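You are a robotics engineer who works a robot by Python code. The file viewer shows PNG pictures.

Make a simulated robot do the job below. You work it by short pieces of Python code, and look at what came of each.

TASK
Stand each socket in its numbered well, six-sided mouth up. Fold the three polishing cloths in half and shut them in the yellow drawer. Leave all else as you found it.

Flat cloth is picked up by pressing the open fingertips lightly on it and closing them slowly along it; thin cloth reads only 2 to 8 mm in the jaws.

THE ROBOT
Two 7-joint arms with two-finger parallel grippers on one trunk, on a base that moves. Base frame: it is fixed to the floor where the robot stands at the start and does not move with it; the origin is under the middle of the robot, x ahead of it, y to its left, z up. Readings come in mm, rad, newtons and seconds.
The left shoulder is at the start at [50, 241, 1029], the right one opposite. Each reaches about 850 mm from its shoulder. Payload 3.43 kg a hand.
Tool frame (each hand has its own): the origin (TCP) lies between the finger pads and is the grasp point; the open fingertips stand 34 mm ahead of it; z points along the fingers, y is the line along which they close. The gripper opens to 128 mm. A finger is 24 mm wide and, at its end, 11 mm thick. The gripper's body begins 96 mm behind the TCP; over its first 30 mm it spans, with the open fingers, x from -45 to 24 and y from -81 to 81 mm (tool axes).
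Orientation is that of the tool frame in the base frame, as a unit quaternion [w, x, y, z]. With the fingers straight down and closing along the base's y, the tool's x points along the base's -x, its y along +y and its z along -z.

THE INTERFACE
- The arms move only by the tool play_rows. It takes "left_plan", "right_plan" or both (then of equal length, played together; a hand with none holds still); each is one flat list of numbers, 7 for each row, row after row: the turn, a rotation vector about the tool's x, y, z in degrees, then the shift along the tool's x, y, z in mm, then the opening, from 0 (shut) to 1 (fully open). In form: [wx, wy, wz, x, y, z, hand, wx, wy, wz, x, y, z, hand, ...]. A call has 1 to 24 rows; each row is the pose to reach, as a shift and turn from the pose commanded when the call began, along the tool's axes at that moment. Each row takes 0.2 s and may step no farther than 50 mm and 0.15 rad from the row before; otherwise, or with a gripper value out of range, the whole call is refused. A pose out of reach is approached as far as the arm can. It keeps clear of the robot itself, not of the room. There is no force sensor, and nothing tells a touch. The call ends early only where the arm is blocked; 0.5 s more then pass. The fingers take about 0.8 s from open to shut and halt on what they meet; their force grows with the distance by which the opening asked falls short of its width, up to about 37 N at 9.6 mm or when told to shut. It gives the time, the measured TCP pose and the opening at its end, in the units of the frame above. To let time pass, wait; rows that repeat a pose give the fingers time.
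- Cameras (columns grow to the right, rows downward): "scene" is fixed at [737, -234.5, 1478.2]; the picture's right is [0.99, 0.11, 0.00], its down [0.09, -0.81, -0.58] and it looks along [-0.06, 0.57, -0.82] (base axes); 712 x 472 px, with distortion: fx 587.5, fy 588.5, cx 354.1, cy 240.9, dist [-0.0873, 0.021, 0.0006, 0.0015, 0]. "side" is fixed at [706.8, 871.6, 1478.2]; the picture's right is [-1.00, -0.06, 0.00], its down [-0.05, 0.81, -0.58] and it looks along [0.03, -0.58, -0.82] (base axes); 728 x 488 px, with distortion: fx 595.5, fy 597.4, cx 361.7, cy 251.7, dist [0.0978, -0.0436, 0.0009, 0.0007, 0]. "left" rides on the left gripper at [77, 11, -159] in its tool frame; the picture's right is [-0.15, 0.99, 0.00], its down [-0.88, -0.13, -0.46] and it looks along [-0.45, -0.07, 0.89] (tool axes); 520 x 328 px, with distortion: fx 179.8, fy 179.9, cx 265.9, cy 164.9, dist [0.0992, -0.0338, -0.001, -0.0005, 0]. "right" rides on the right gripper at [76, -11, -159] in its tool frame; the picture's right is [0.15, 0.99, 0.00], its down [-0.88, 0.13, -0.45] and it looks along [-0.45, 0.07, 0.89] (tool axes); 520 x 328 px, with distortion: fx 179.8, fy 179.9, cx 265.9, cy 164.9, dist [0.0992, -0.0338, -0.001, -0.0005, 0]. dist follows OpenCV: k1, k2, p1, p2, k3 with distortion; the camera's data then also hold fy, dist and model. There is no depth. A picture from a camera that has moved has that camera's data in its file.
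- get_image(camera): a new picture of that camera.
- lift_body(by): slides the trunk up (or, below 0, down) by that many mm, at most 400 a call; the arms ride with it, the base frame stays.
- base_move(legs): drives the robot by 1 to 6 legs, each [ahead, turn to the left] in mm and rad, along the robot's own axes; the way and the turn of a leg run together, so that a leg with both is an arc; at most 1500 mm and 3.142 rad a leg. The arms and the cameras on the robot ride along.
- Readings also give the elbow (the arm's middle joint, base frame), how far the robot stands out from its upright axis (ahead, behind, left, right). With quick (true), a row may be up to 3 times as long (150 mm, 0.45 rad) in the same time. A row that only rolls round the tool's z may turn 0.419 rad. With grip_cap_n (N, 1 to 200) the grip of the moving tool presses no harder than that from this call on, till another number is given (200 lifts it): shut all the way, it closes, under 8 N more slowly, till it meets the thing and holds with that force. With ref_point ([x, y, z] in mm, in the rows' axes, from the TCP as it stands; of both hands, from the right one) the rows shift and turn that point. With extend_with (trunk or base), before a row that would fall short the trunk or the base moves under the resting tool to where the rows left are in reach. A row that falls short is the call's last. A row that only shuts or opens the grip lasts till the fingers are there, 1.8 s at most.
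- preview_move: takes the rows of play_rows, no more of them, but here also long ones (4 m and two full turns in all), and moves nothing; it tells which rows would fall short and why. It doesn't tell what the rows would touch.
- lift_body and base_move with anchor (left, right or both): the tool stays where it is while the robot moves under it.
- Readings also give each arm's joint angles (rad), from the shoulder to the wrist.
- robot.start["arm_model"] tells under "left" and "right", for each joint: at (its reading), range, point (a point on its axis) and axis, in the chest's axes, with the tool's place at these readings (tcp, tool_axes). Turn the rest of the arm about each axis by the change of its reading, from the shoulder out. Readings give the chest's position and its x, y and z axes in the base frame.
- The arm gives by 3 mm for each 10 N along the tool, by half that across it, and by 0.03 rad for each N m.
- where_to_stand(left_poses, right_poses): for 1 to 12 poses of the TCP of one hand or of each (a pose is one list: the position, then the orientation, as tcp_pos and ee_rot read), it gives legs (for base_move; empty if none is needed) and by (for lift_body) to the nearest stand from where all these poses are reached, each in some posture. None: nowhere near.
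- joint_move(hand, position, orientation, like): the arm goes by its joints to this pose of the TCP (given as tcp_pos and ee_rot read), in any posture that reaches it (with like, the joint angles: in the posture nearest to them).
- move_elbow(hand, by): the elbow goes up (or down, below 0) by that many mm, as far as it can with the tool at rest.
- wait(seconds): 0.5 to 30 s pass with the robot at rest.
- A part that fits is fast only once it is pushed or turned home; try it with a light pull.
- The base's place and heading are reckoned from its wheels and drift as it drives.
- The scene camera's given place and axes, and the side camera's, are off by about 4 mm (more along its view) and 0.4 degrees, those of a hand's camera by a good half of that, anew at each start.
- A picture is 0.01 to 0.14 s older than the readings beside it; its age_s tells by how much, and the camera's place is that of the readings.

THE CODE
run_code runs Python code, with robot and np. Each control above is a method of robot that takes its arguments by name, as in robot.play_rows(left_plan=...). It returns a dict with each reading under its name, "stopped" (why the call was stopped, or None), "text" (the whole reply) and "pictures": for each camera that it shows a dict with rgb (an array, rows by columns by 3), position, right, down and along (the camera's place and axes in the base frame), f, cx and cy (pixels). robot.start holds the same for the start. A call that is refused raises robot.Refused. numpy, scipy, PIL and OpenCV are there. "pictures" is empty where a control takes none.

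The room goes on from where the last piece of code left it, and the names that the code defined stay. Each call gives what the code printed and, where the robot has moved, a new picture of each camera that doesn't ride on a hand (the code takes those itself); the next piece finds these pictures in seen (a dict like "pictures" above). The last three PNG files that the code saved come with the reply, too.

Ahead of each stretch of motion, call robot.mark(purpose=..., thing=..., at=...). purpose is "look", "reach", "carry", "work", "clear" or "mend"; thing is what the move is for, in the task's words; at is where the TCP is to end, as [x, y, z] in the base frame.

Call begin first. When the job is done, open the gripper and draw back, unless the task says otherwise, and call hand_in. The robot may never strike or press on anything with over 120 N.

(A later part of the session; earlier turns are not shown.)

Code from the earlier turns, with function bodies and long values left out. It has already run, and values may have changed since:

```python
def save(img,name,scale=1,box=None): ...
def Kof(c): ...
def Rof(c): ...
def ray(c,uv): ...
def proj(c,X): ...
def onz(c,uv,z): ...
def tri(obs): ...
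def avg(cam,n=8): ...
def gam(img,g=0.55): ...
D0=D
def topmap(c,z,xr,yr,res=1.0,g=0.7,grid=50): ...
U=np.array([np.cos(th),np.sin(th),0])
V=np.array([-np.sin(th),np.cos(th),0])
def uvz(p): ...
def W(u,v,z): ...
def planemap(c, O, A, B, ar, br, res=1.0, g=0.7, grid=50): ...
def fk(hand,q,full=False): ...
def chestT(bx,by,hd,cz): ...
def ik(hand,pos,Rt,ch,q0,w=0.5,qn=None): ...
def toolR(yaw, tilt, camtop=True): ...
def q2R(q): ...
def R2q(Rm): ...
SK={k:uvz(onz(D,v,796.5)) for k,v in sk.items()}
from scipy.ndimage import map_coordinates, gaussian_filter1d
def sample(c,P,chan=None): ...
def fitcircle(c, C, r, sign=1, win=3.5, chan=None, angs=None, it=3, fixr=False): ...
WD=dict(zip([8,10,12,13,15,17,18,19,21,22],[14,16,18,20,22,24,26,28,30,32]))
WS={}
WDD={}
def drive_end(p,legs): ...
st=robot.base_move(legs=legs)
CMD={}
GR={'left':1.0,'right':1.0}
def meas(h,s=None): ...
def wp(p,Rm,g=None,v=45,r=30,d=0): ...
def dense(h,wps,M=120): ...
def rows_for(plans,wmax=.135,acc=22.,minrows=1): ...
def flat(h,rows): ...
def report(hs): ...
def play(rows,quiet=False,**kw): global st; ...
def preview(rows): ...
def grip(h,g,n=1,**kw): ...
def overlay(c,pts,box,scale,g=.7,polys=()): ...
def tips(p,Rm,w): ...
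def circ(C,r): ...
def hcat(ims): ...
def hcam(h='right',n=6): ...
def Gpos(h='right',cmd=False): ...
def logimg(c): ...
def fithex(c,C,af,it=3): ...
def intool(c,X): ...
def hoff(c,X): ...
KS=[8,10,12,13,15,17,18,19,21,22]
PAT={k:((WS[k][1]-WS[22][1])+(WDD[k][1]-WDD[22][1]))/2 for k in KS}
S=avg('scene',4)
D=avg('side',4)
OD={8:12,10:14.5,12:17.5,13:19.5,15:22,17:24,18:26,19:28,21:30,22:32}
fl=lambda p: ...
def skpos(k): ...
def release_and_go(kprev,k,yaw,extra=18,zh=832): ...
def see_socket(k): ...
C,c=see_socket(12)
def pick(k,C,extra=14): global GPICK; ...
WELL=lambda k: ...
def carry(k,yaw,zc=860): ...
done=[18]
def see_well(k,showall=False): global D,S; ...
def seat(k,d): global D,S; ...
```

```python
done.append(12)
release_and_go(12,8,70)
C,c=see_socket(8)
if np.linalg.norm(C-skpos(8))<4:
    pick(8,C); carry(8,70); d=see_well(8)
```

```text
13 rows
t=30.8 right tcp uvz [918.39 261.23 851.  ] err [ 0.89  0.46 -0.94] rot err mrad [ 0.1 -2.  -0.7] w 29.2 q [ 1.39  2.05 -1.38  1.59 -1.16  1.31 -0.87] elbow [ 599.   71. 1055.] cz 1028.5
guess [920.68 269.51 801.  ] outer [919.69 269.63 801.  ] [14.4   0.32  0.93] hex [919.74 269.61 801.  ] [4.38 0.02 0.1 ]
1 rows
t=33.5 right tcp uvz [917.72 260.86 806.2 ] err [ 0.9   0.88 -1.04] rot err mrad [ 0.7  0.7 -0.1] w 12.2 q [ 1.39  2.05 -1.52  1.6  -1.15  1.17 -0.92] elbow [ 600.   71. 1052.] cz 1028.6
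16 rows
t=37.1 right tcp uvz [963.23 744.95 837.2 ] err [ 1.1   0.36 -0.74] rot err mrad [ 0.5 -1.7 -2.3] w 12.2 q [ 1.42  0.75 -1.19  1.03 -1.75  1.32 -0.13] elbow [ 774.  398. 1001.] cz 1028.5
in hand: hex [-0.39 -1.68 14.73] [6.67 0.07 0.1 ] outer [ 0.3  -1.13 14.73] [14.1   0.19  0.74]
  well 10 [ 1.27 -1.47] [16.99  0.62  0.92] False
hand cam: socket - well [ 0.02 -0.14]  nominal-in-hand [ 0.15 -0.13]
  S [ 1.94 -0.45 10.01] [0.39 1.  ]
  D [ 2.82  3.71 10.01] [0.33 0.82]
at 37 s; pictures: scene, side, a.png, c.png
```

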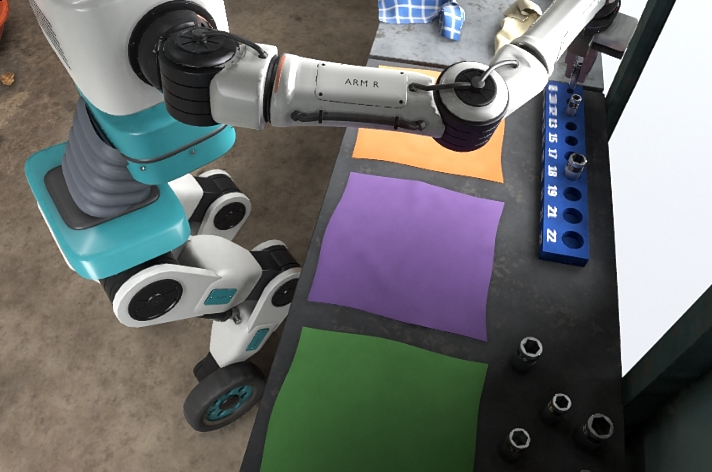

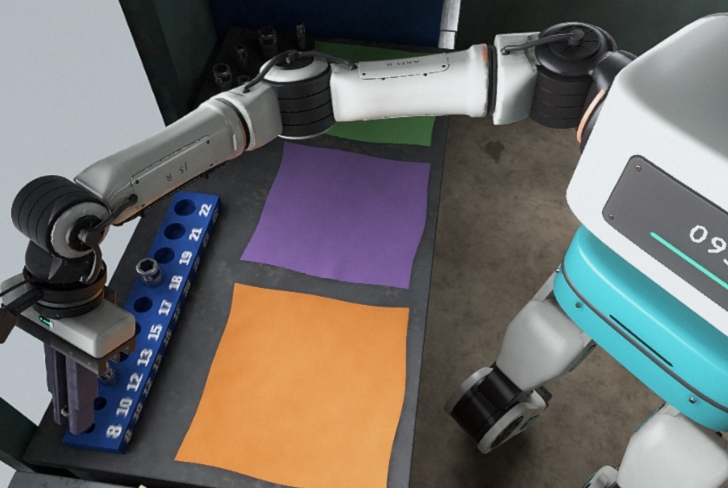

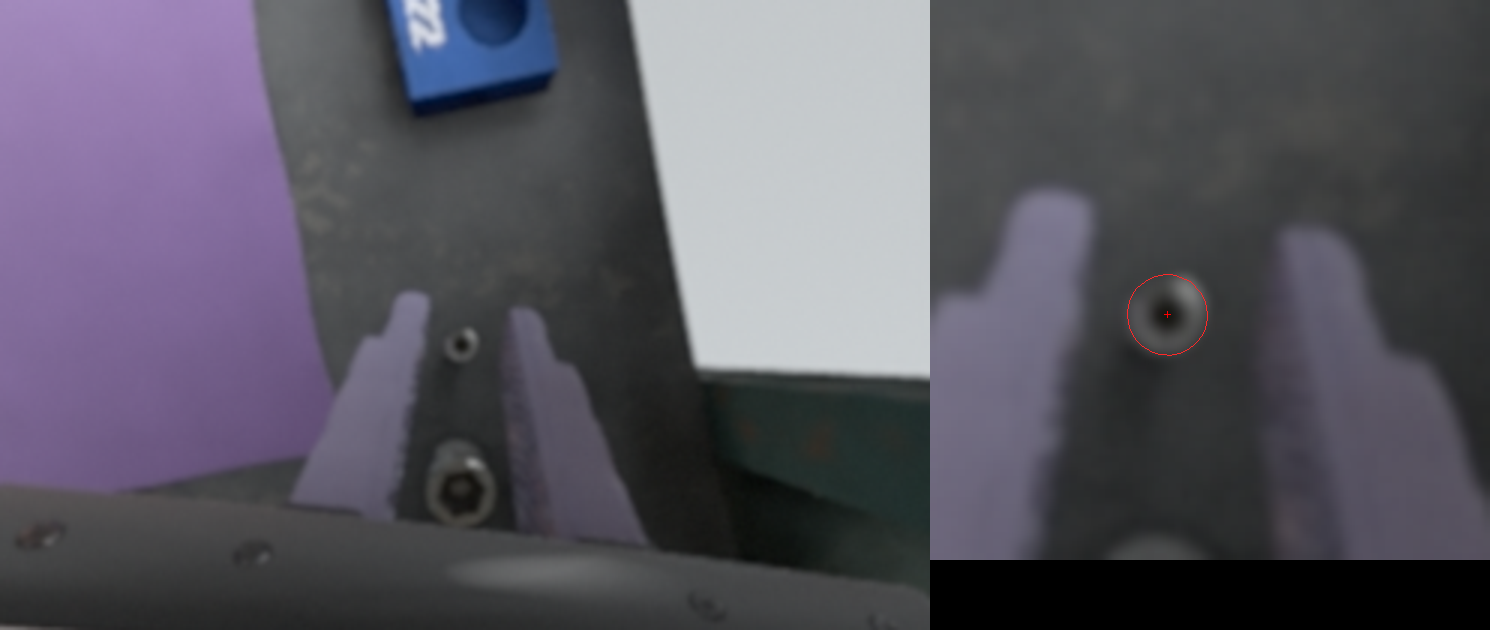

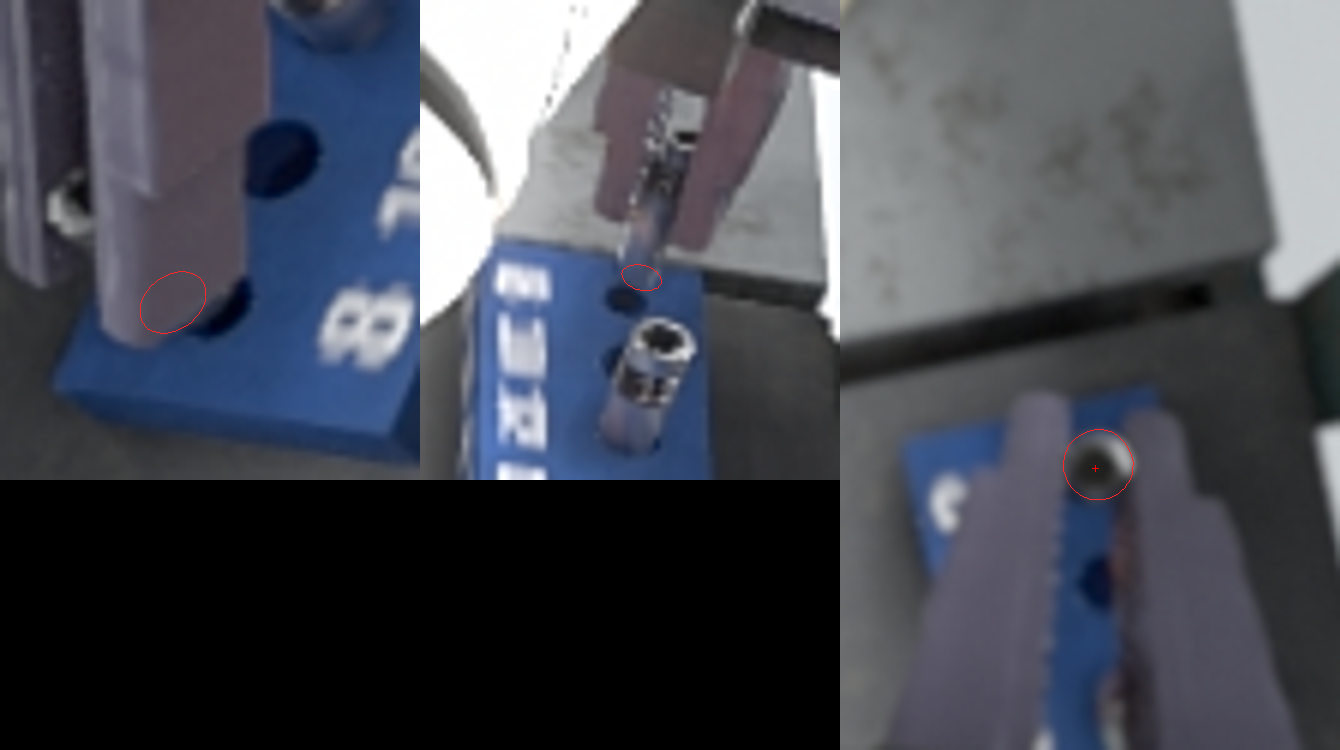

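```python
c=hcam(n=8)
w=fitcircle(c,WELL(10)+W(-.3,-1.2,0),15.4/2,chan=[0,.3,.7],win=2.5,angs=np.radians(np.linspace(80,265,50)),fixr=True); print(uvz(w[0]-WELL(10)),w[2:])
def edge(c,P0,dirn,along,n=15,win=4,chan=[-1,0,1]):
    rs=np.arange(-win,win,.1); out=[]
    for t in np.linspace(-1,1,n):
        I=sample(c,P0+t*along+rs[:,None]*dirn,chan); G=-gaussian_filter1d(I,3,order=1,mode='nearest'); out.append(rs[G.argmax()])
    return np.median(out),np.std(out)
for nm,cc,P in (('hand',c,WELL(8)),('D',D0,W(*WDD[8]))):
    print(nm,'end',edge(cc,P+W(-27,21,0),V,5*U),'front',edge(cc,P+W(-45,10,0),-U,6*V))
planemap(c,W(0,0,772),V,U,(800,690),(1010,900),.15,grid=10).save('a.png')
```

```text
[ 0.21 -1.38  0.  ] (np.float64(0.19643021020278972), np.float64(1.0))
hand end (np.float64(-3.099999999999999), np.float64(0.09797958971132723)) front (np.float64(0.20000000000000373), np.float64(0.1257864150940883))
D end (np.float64(-1.2999999999999976), np.float64(0.12000000000000012)) front (np.float64(-0.7999999999999972), np.float64(0.2777688887466624))
at 37 s; pictures: a.png
```

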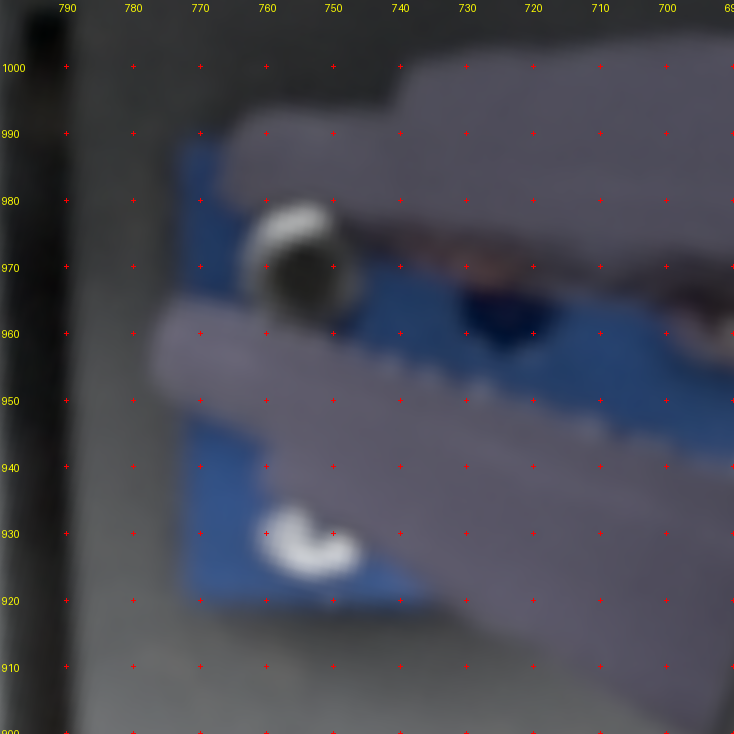

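```python
seat(8,(.4,1.2))
```

```text
4 rows
t=38.2 right tcp uvz [962.5  744.18 813.1 ] err [ 0.77  0.78 -0.03] rot err mrad [-1.  -0.3 -0.4] w 12.2 q [ 1.38  0.76 -1.2   1.05 -1.76  1.28 -0.13] elbow [774. 395. 990.] cz 1028.5
in hand: hex [-0.44 -1.48 14.74] [6.57 0.08 0.12] outer [ 0.19 -1.24 14.74] [14.48  0.2   0.68]
at 38 s; pictures: scene, side, c.png
```

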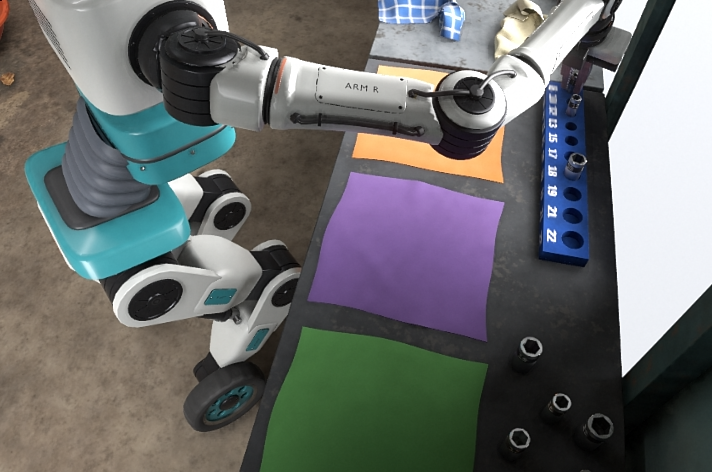

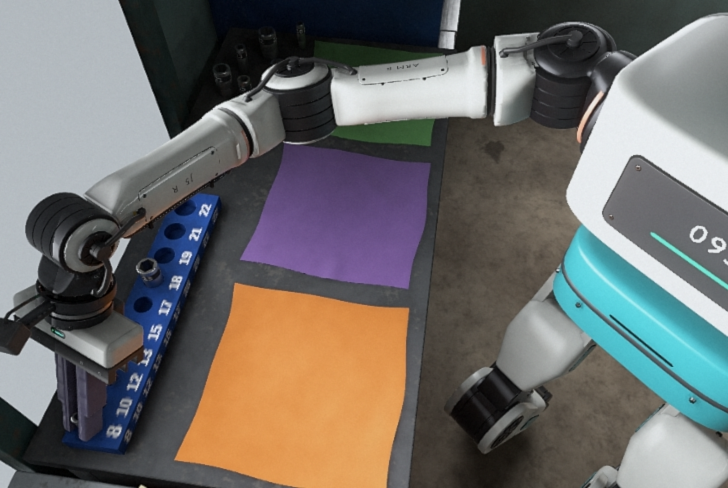

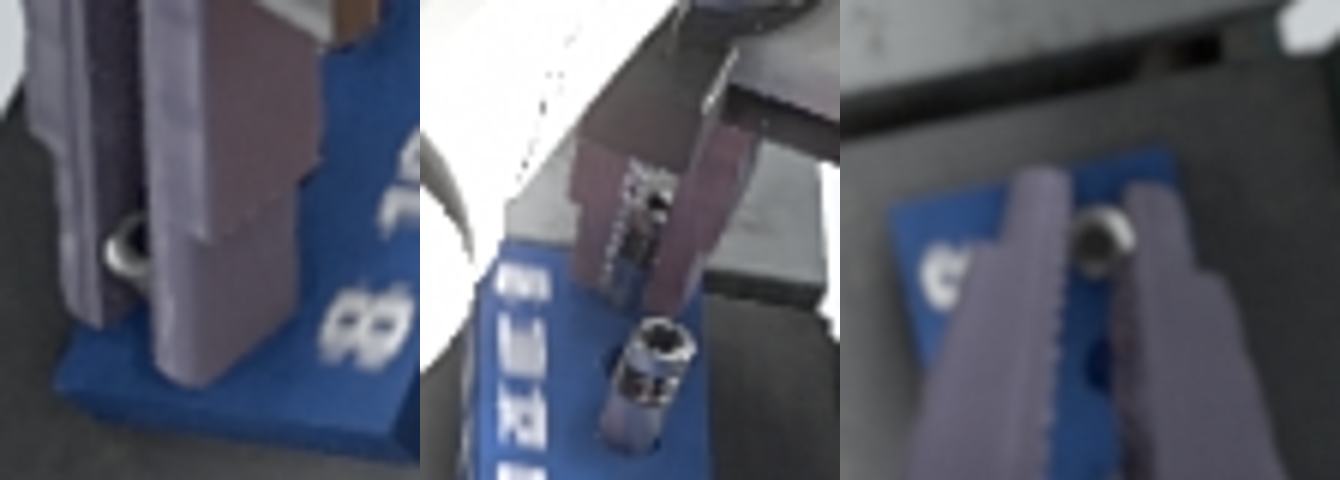

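```python
done.append(8)
WELL=lambda k:W(966.1-(PAT[k]-133)*.0052,411.6+PAT[k]-max(PAT[k]-133,0)*.0068,772)
release_and_go(8,19,70)
C,c=see_socket(19)
if np.linalg.norm(C-skpos(19))<4:
    pick(19,C); carry(19,70); d=see_well(19)
```

```text
16 rows
t=42.6 right tcp uvz [905.4 201.  851.3] err [ 1.32  0.33 -0.64] rot err mrad [ 4.8 -1.3 -1.8] w 46.4 q [ 1.39  2.14 -1.41  1.51 -1.09  1.35 -1.04] elbow [ 574.   60. 1061.] cz 1029.8
guess [907.26 209.41 801.  ] outer [906.87 209.37 801.  ] [29.81  0.11  1.  ] hex [906.79 209.15 801.  ] [17.09  0.33  0.11]
1 rows
t=45.3 right tcp uvz [904.79 200.04 807.  ] err [ 1.27  0.39 -0.24] rot err mrad [ 3.8  0.3 -1.6] w 27.4 q [ 1.41  2.14 -1.56  1.51 -1.08  1.23 -1.09] elbow [ 575.   60. 1055.] cz 1029.8
12 rows
t=48.1 right tcp uvz [964.63 493.63 836.8 ] err [ 1.27  0.95 -1.14] rot err mrad [ 4.1  0.6 -3.2] w 27.4 q [ 1.18  1.49 -1.07  1.55 -1.46  1.25 -0.34] elbow [ 727.  180. 1021.] cz 1028.8
in hand: hex [-0.28 -1.66 13.91] [17.64  0.45  0.11] outer [ 0.47 -1.13 13.91] [29.01  0.2   0.86]
  well 15 [-0.08  0.75] [21.97  0.15  1.  ] True
  well 17 [-0.12  0.63] [24.1   0.11  1.  ] True
  well 21 [-0.24  0.36] [30.22  0.3   0.83] False
hand cam: socket - well [ 0.35 -0.05]  nominal-in-hand [ 0.37 -0.17]
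  S [-0.36  0.48  8.8 ] [0.1 1. ]
  D [-0.71  0.24  8.8 ] [0.11 1.  ]
at 48 s; pictures: scene, side, a.png, c.png
```

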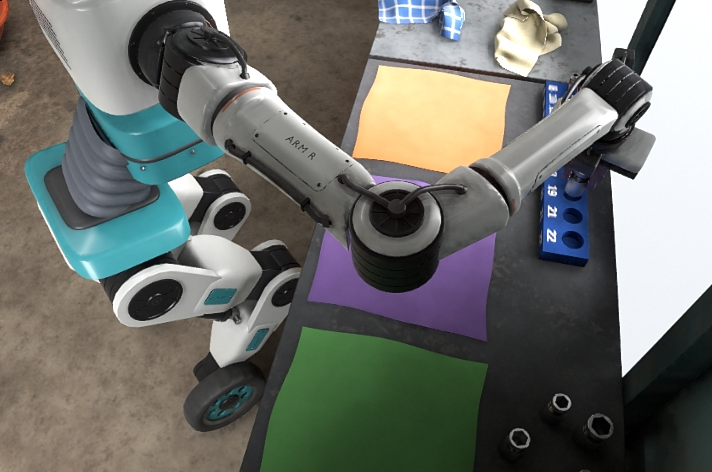

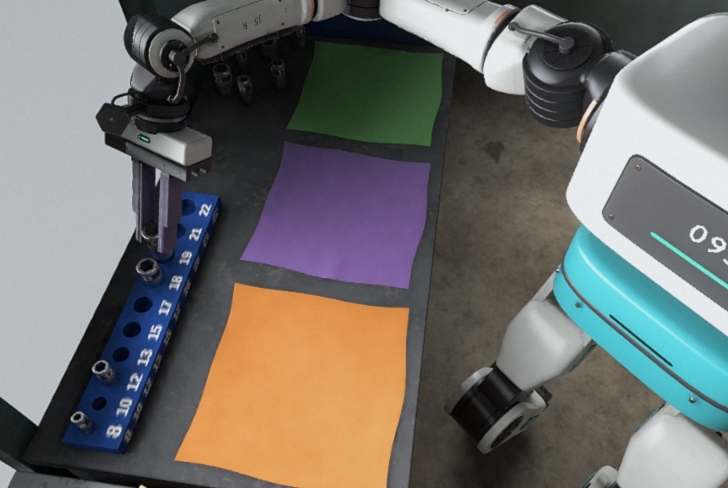

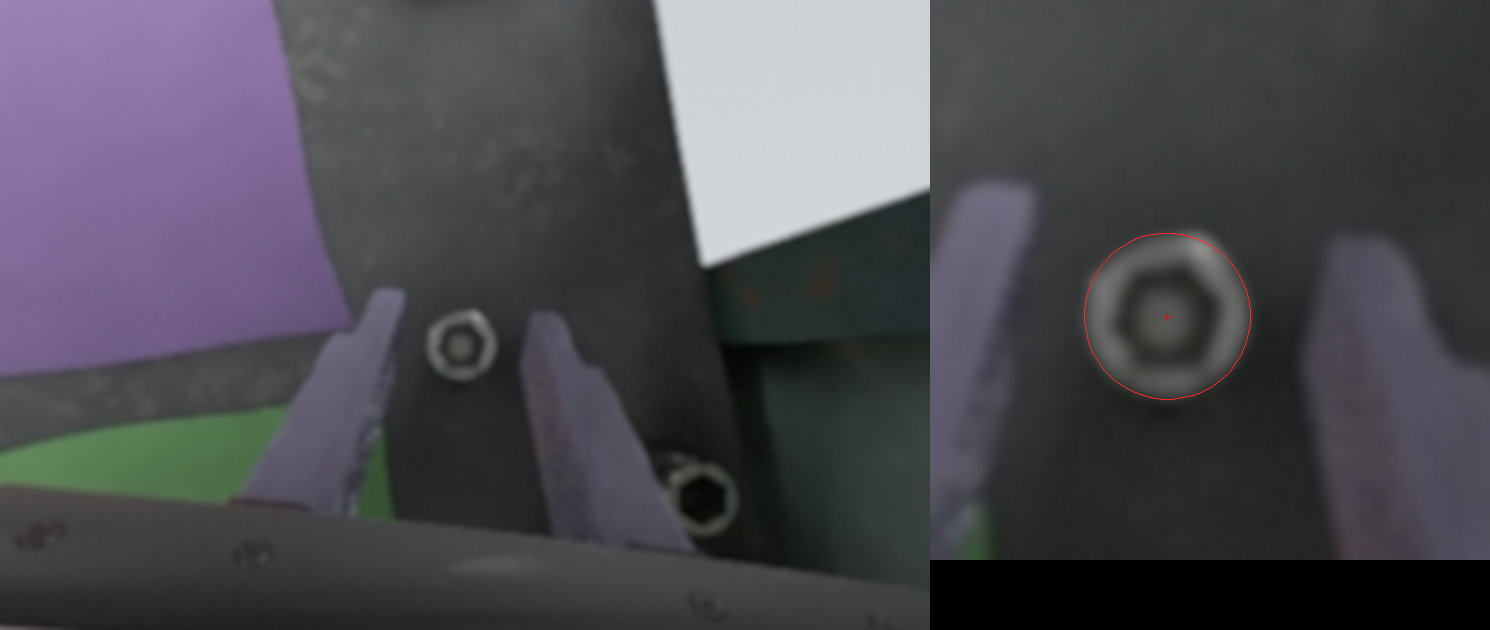

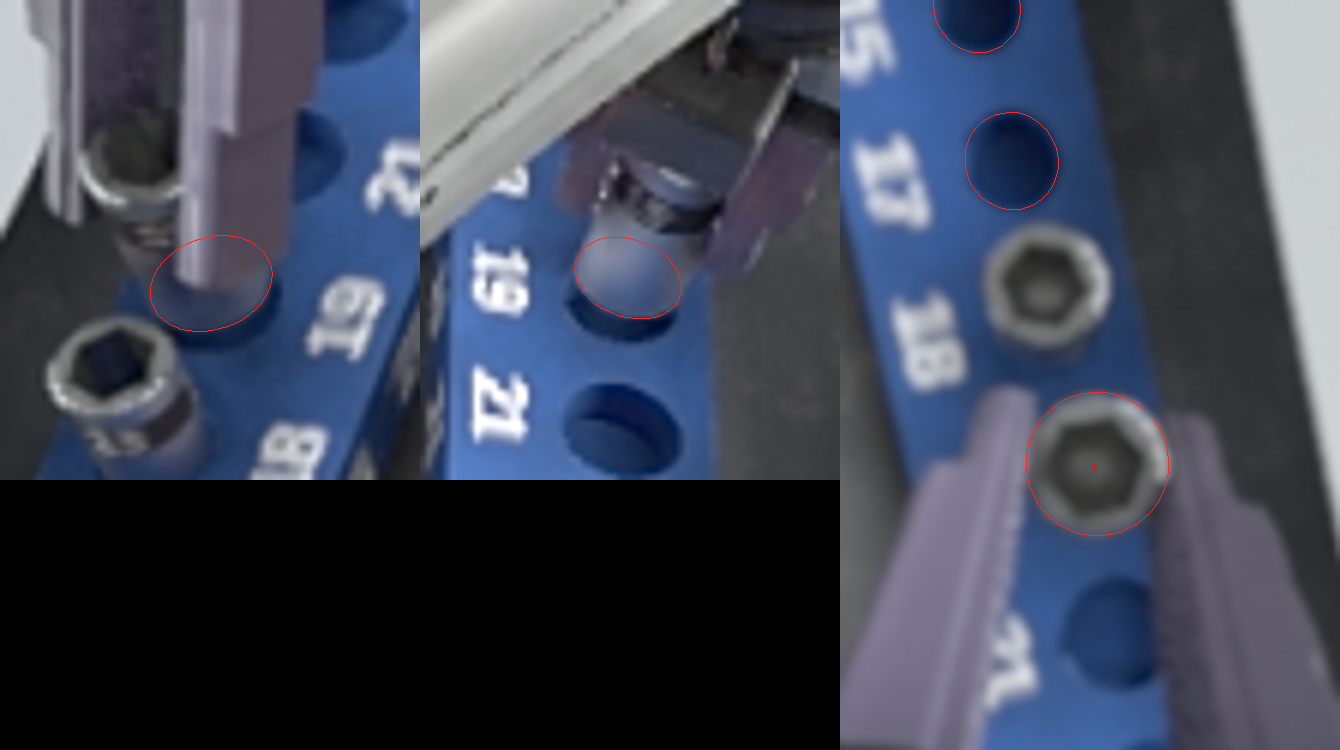

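```python
seat(19,(-.1,.2))
ez=(meas('right')[0]-CMD['right'][0])[2]
if ez<1.0:
    done.append(19); release_and_go(19,13,5); C,c=see_socket(13); save(gam(c,.6),'b.png',2.5)
```

```text
4 rows
t=49.2 right tcp uvz [964.65 493.43 813.8 ] err [ 1.19  0.95 -0.54] rot err mrad [ 3.8  0.3 -1.6] w 27.4 q [ 1.13  1.49 -1.1   1.55 -1.46  1.19 -0.35] elbow [ 726.  178. 1019.] cz 1028.8
in hand: hex [-0.38 -1.76 13.91] [17.65  0.46  0.1 ] outer [ 0.13 -1.24 13.91] [29.01  0.21  0.88]
13 rows
t=53.0 right tcp uvz [969.74  55.6  851.3 ] err [ 0.69  0.19 -0.64] rot err mrad [1.3 0.7 2.9] w 36.4 q [ 1.27  2.16 -1.42  1.32 -1.35  1.08 -0.09] elbow [ 571.   62. 1078.] cz 1028.2
guess [978.31  56.22 801.  ] outer [975.73  62.92 801.  ] [21.16  0.16  1.  ] hex [975.53  63.15 801.  ] [10.39  0.12  0.15]
at 53 s; pictures: scene, side, c.png, a.png, b.png
```

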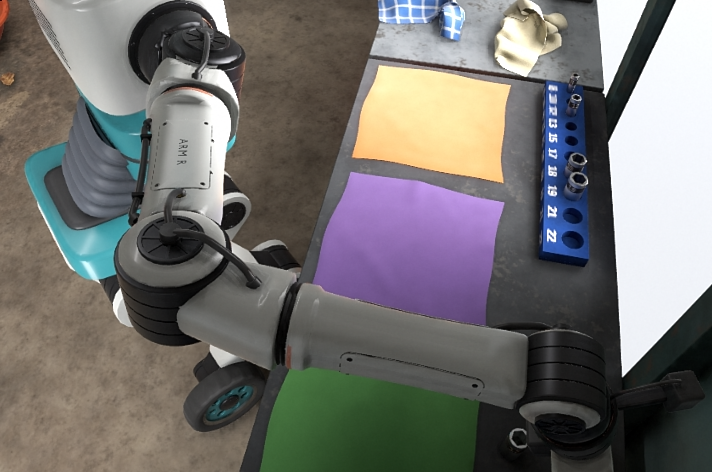

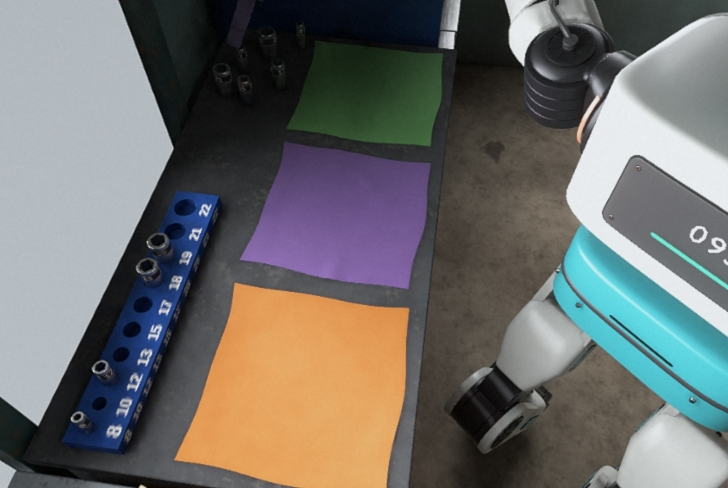

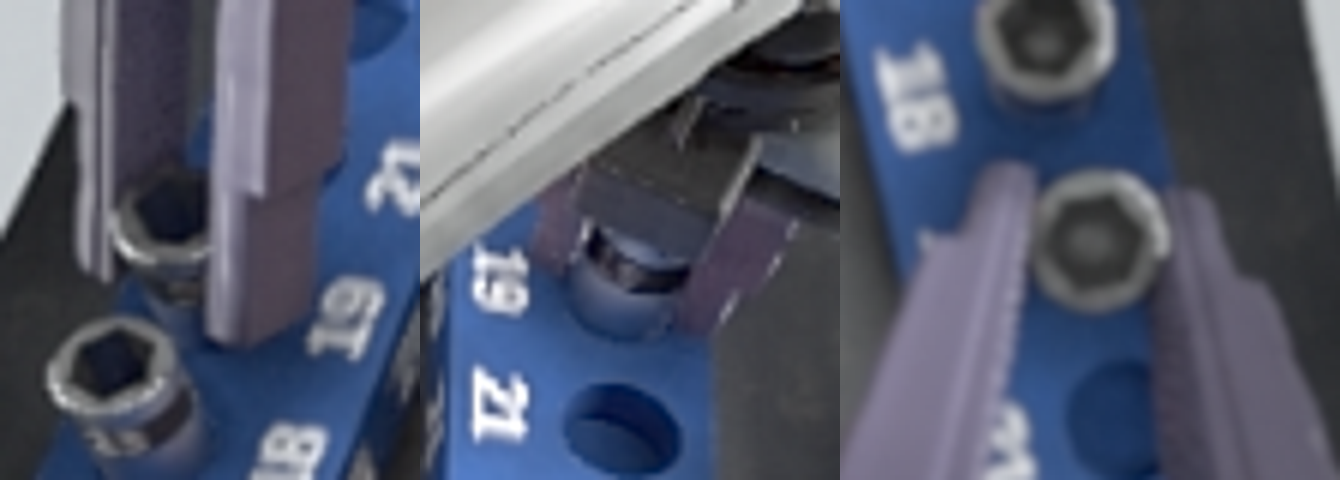

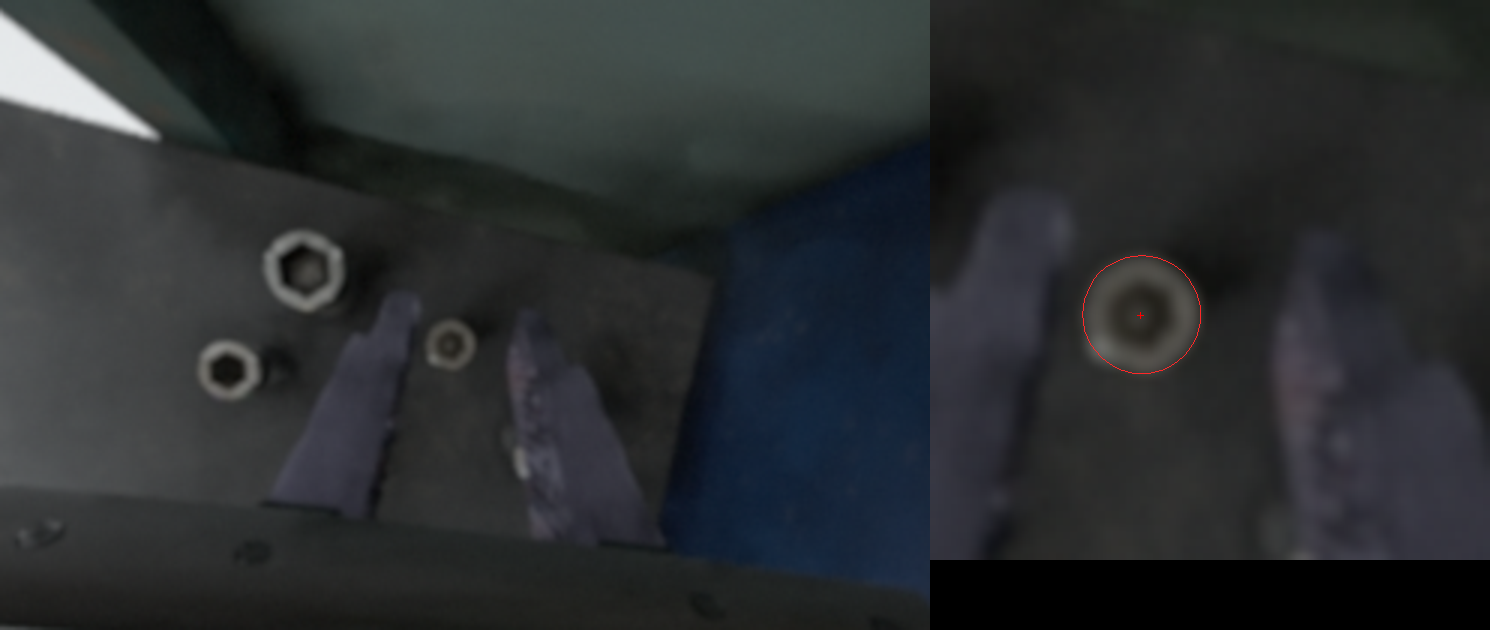

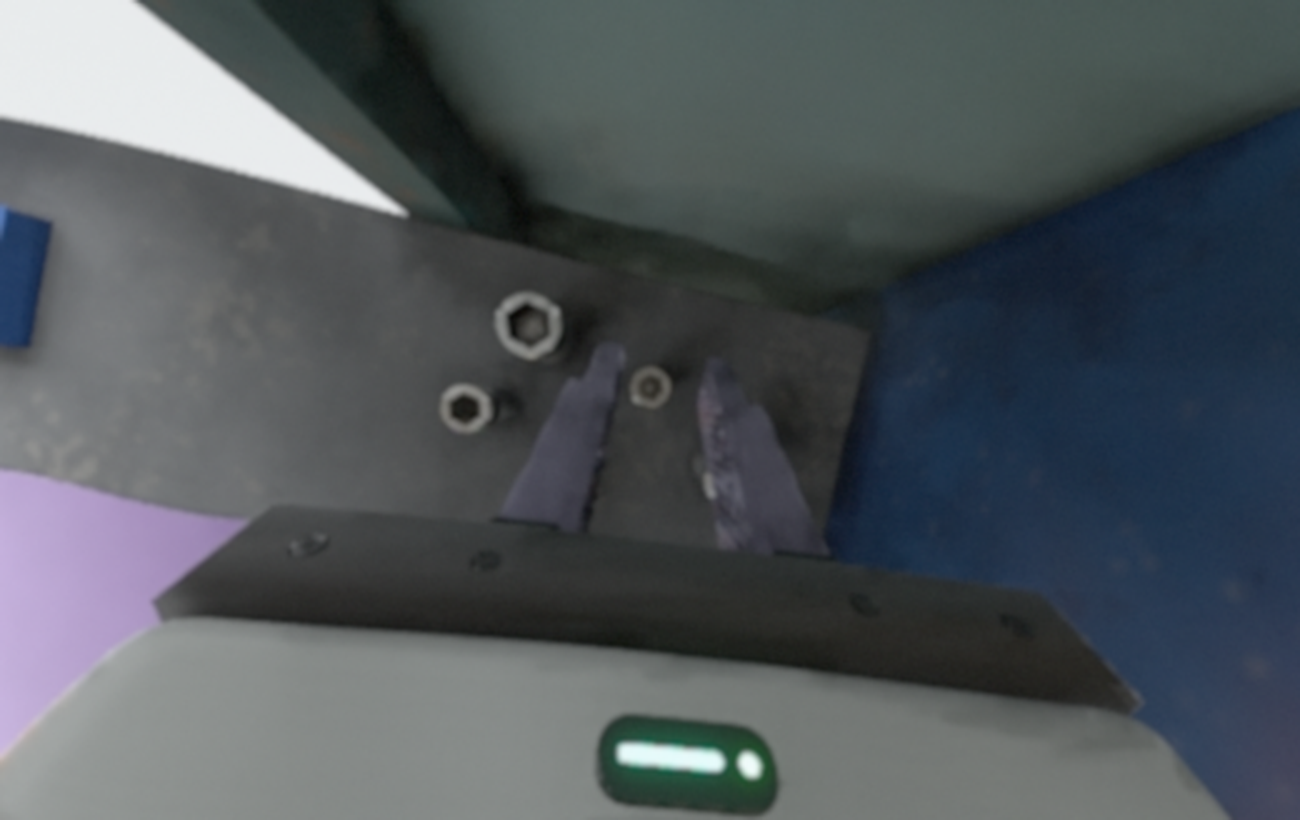

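```python
print('bench right edge',uvz(onz(c,(871/2.5,331/2.5),751)),uvz(onz(c,(828/2.5,540/2.5),751)))
print('chest back edge rays',[uvz(onz(c,np.array(p)/2.5,751)) for p in ((885,285),(1290,110))],uvz(c['position']))
for k,px in ((21,(528,326)),(15,(466,408))):
    b=fitcircle(logimg(c),onz(c,np.array(px)/2.5,801),OD[k]/2+.5,-1); print(k,uvz(b[0]),2*b[1],uvz(skpos(k)))
pick(13,C); carry(13,70); d=see_well(13)
```

```text
bench right edge [1040.01  -64.13  751.  ] [907.59 -68.85 751.  ]
chest back edge rays [array([1068.67,  -65.33,  751.  ]), array([1229.05, -286.42,  751.  ])] [ 970.95   67.97 1027.6 ]
21 [991.88 126.99 801.  ] 32.09706625642308 [992.7  122.35 801.  ]
15 [945.76 147.4  801.  ] 24.171422603220496 [947.28 142.7  801.  ]
1 rows
t=55.5 right tcp uvz [967.12  61.88 806.7 ] err [ 1.31  1.2  -0.54] rot err mrad [-0.2  0.7  0.5] w 18.7 q [ 1.29  2.16 -1.56  1.37 -1.35  0.95 -0.06] elbow [ 572.   61. 1071.] cz 1028.2
18 rows
t=59.5 right tcp uvz [963.51 650.24 837.4 ] err [ 0.97  1.3  -0.54] rot err mrad [ 3.3 -0.5  2.7] w 18.7 q [ 1.23  1.02 -0.97  1.33 -1.75  1.39 -0.15] elbow [773. 309. 981.] cz 1028.9
in hand: hex [ 0.54 -1.53 14.25] [11.27  0.32  0.21] outer [ 1.23 -1.24 14.25] [20.6   0.11  0.78]
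  well 10 [-0.7   0.46] [15.88  0.1   1.  ] True
  well 15 [ 0.07 -0.4 ] [22.81  0.3   0.93] False
hand cam: socket - well [0.87 1.28]  nominal-in-hand [0.64 0.41]
  S [0.25 0.88 9.74] [0.19 1.  ]
  D [-0.5   2.39  9.74] [0.11 1.  ]
at 60 s; pictures: scene, side, c.png
```

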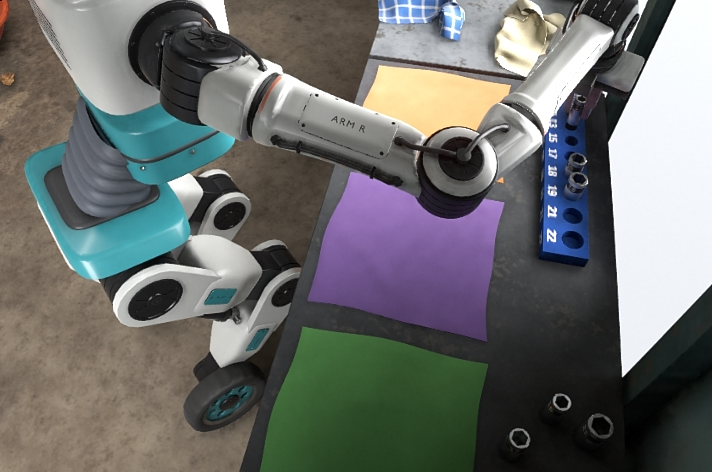

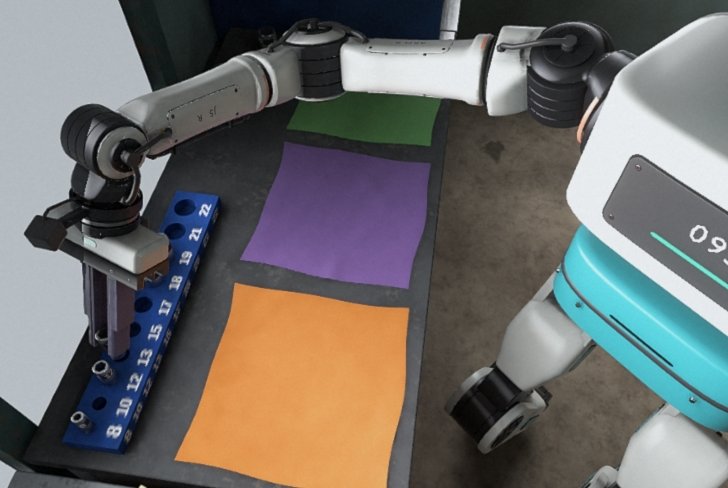

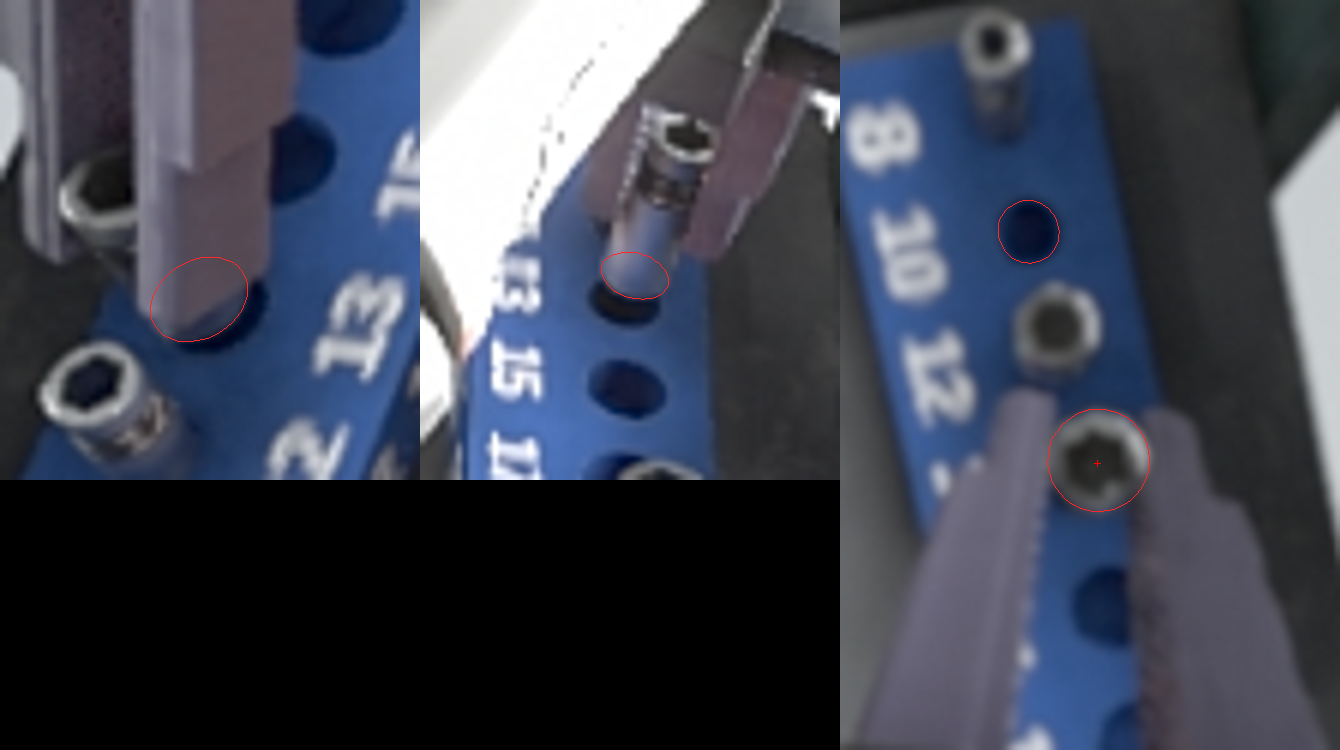

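```python
def skpos(k): s=SK[k]; return W(s[0]-10.4+(200-s[1])*.004,s[1]+15.4+max(200-s[1],0)*.045+(s[0]-930)*.007,801)
seat(13,(.4,1.3))
ez=(meas('right')[0]-CMD['right'][0])[2]
if ez<1.0:
    done.append(13); release_and_go(13,15,15,extra=16); C,c=see_socket(15)
    if np.linalg.norm(C-skpos(15))<4:
        import shutil; shutil.copy('c.png','b.png')
        pick(15,C); carry(15,70); d=see_well(15)
```

```text
4 rows
t=60.7 right tcp uvz [963.04 647.89 813.7 ] err [0.89 0.25 0.3 ] rot err mrad [ 3.3 -0.5  2.7] w 18.7 q [ 1.18  1.03 -0.98  1.34 -1.75  1.33 -0.15] elbow [770. 303. 974.] cz 1029.0
in hand: hex [ 0.77 -1.47 14.25] [11.1   0.23  0.26] outer [ 1.1  -1.36 14.25] [21.02  0.21  0.76]
15 rows
t=65.0 right tcp uvz [937.1  144.08 851.5 ] err [ 0.92  0.51 -0.44] rot err mrad [ 2.5 -0.4 -1.2] w 37.8 q [ 1.19  2.25 -1.38  1.66 -1.34  1.01  0.  ] elbow [ 548.   59. 1099.] cz 1028.6
guess [945.17 145.98 801.  ] outer [945.59 146.37 801.  ] [23.63  0.1   1.  ] hex [945.53 146.12 801.  ] [13.14  0.2   0.05]
1 rows
t=67.4 right tcp uvz [936.95 142.56 806.8 ] err [ 0.96  0.53 -0.44] rot err mrad [ 2.5 -0.4 -1.2] w 21.6 q [ 1.2   2.23 -1.51  1.67 -1.37  0.88  0.01] elbow [ 555.   59. 1092.] cz 1028.5
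16 rows
t=71.0 right tcp uvz [963.48 614.07 837.4 ] err [ 0.75  0.96 -0.54] rot err mrad [ 5.9 -1.1  2.9] w 21.6 q [ 1.14  1.11 -0.88  1.41 -1.73  1.4  -0.18] elbow [766. 278. 978.] cz 1028.8
in hand: hex [ 0.91 -1.54 14.13] [13.72  0.32  0.11] outer [ 1.49 -0.96 14.13] [22.87  0.19  0.86]
  well 10 [0.05 0.76] [15.38  0.3   1.  ] False
  well 17 [ 0.03 -0.03] [23.89  0.36  0.78] False
hand cam: socket - well [0.21 1.69]  nominal-in-hand [-0.27  0.59]
  S [-0.37  1.21  9.65] [0.11 1.  ]
  D [-0.59  2.12  9.65] [0.1 1. ]
at 71 s; pictures: scene, side, a.png, b.png, c.png
```

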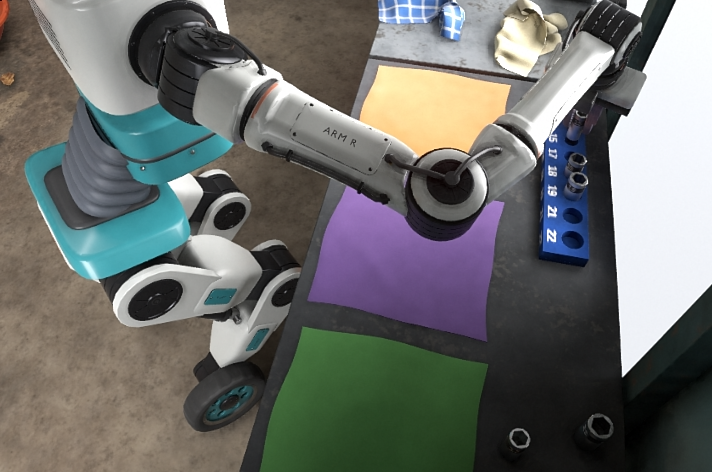

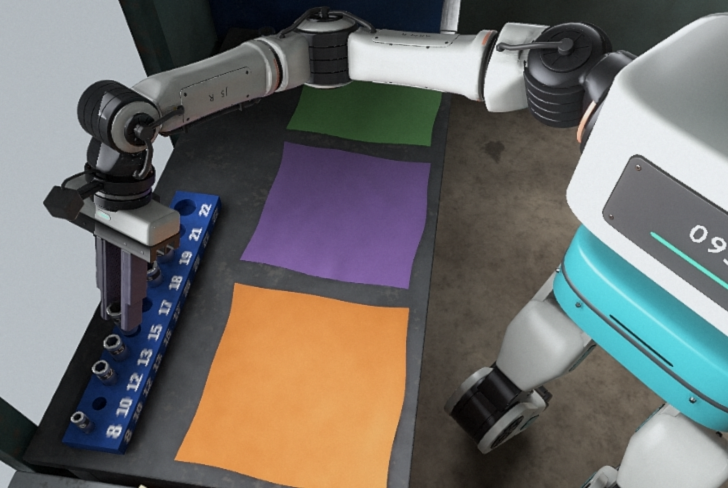

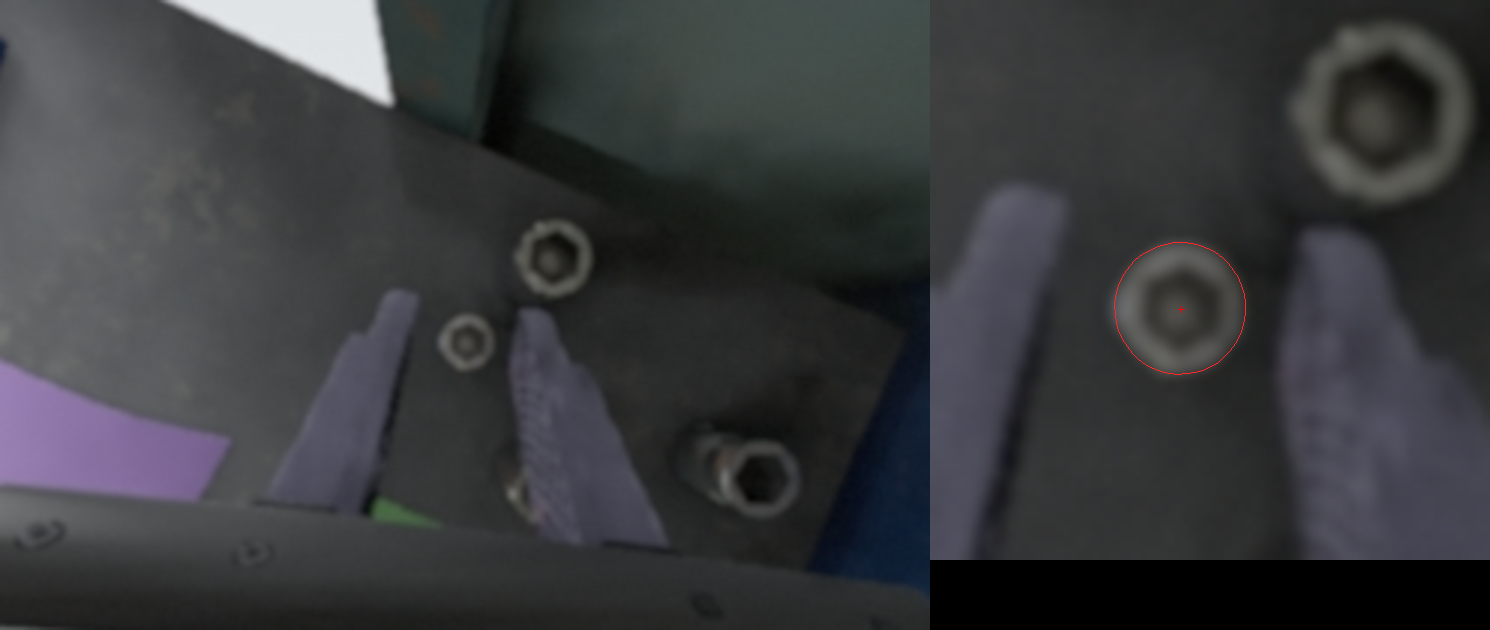

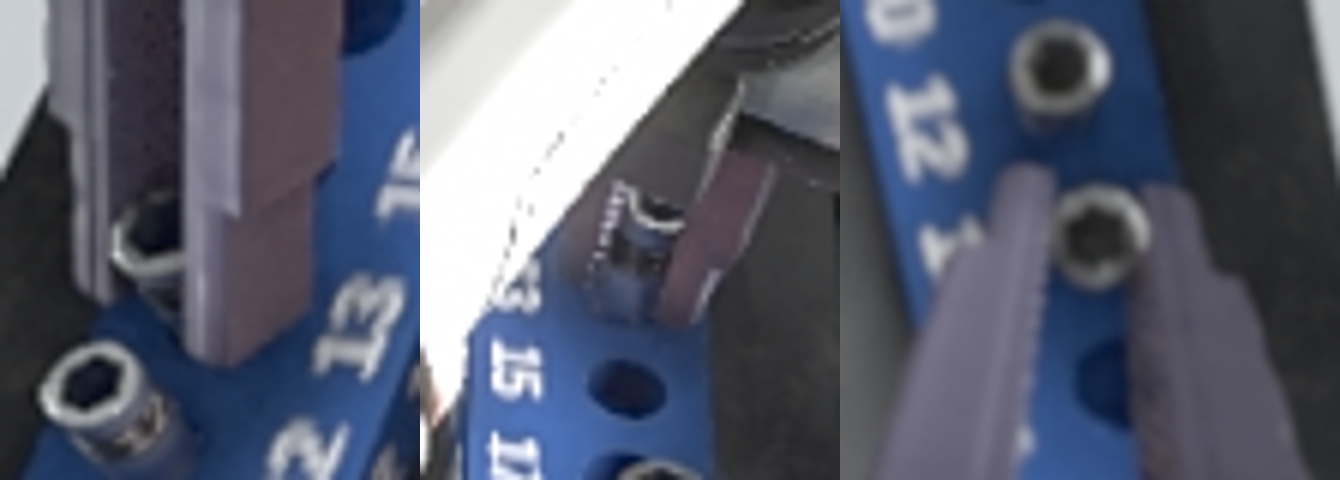

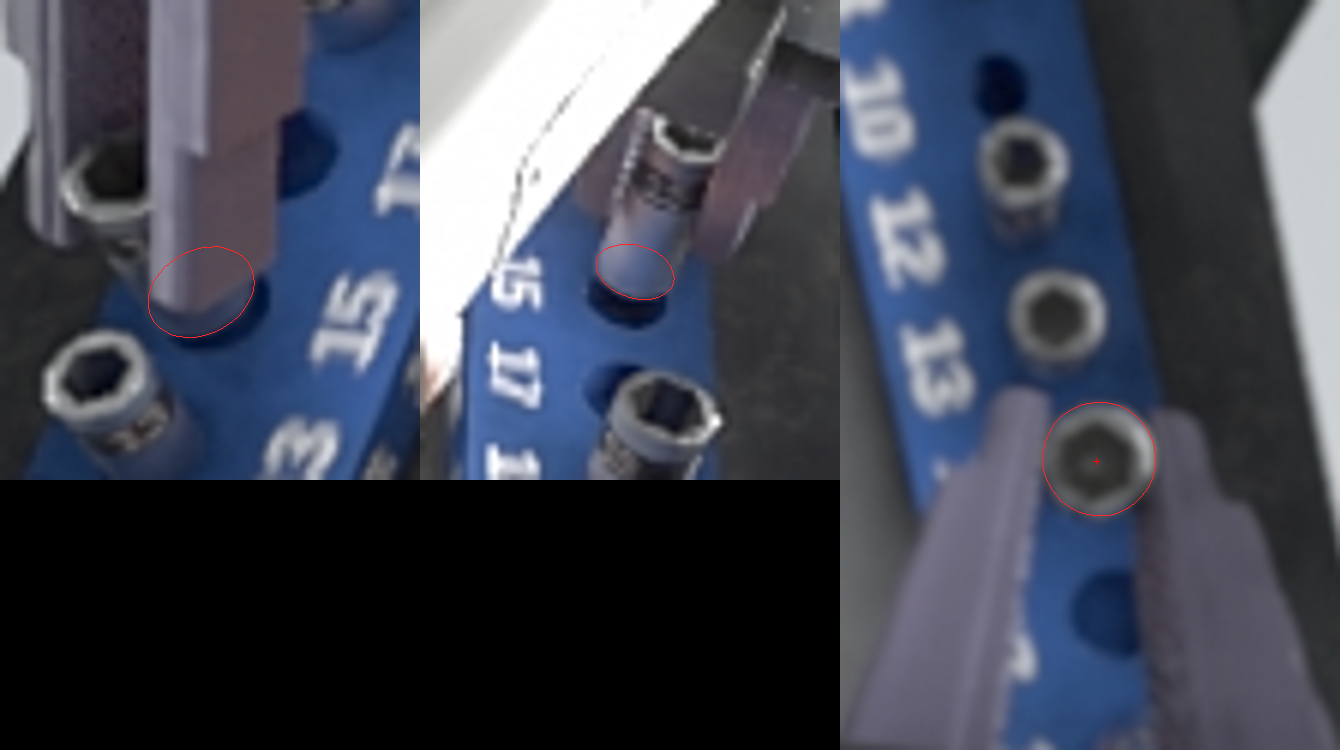

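```python
def step(kprev,dprev,k,yaw1,yaw2,extra=18):
    global C,c,d
    seat(kprev,dprev); shutil.copy('c.png','b.png')
    ez=(meas('right')[0]-CMD['right'][0])[2]
    if ez>=1.0: print('not down'); return
    done.append(kprev); release_and_go(kprev,k,yaw1,extra); C,c=see_socket(k)
    if np.linalg.norm(C-skpos(k))>4: print('check socket'); return
    pick(k,C); carry(k,yaw2); d=see_well(k)
step(15,(-.1,1.5),17,30,75)
```

```text
4 rows
t=72.2 right tcp uvz [963.3  612.85 813.6 ] err [0.46 1.24 0.11] rot err mrad [-3.  -1.6  0.8] w 21.6 q [ 1.09  1.12 -0.89  1.41 -1.74  1.35 -0.18] elbow [764. 275. 971.] cz 1028.8
in hand: hex [ 1.03 -1.61 14.13] [13.78  0.33  0.13] outer [ 1.4  -1.16 14.13] [23.26  0.21  0.86]
15 rows
t=77.3 right tcp uvz [890.65  90.28 851.5 ] err [ 0.67  0.66 -0.44] rot err mrad [-3.7 -4.3  3. ] w 41.8 q [ 1.26  2.39 -1.47  1.58 -1.12  1.07 -0.56] elbow [ 505.   50. 1096.] cz 1029.2
guess [898.03  94.27 801.  ] outer [898.3   92.34 801.  ] [25.81  0.23  1.  ] hex [898.44  92.37 801.  ] [14.92  0.17  0.1 ]
1 rows
t=79.9 right tcp uvz [891.31  86.53 807.1 ] err [ 1.09  0.57 -0.14] rot err mrad [-2.3 -3.9  5.4] w 23.4 q [ 1.31  2.36 -1.61  1.57 -1.14  0.98 -0.6 ] elbow [ 511.   48. 1082.] cz 1029.2
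16 rows
t=83.5 right tcp uvz [963.87 575.63 837.  ] err [ 0.13  0.78 -0.94] rot err mrad [-2.2 -2.   0.5] w 23.4 q [ 1.03  1.19 -0.76  1.43 -1.67  1.42 -0.33] elbow [757. 251. 976.] cz 1029.1
in hand: hex [ 0.45 -1.59 13.81] [15.62  0.32  0.15] outer [ 1.07 -1.17 13.81] [25.08  0.2   0.85]
  well 10 [ 0.34 -0.07] [16.77  0.51  0.71] False
hand cam: socket - well [-0.75  1.01]  nominal-in-hand [-0.84  0.24]
  S [-1.8   2.15  8.86] [1.01 0.86]
  D [-1.27  1.34  8.86] [0.1 1. ]
at 84 s; pictures: scene, side, b.png, a.png, c.png
```

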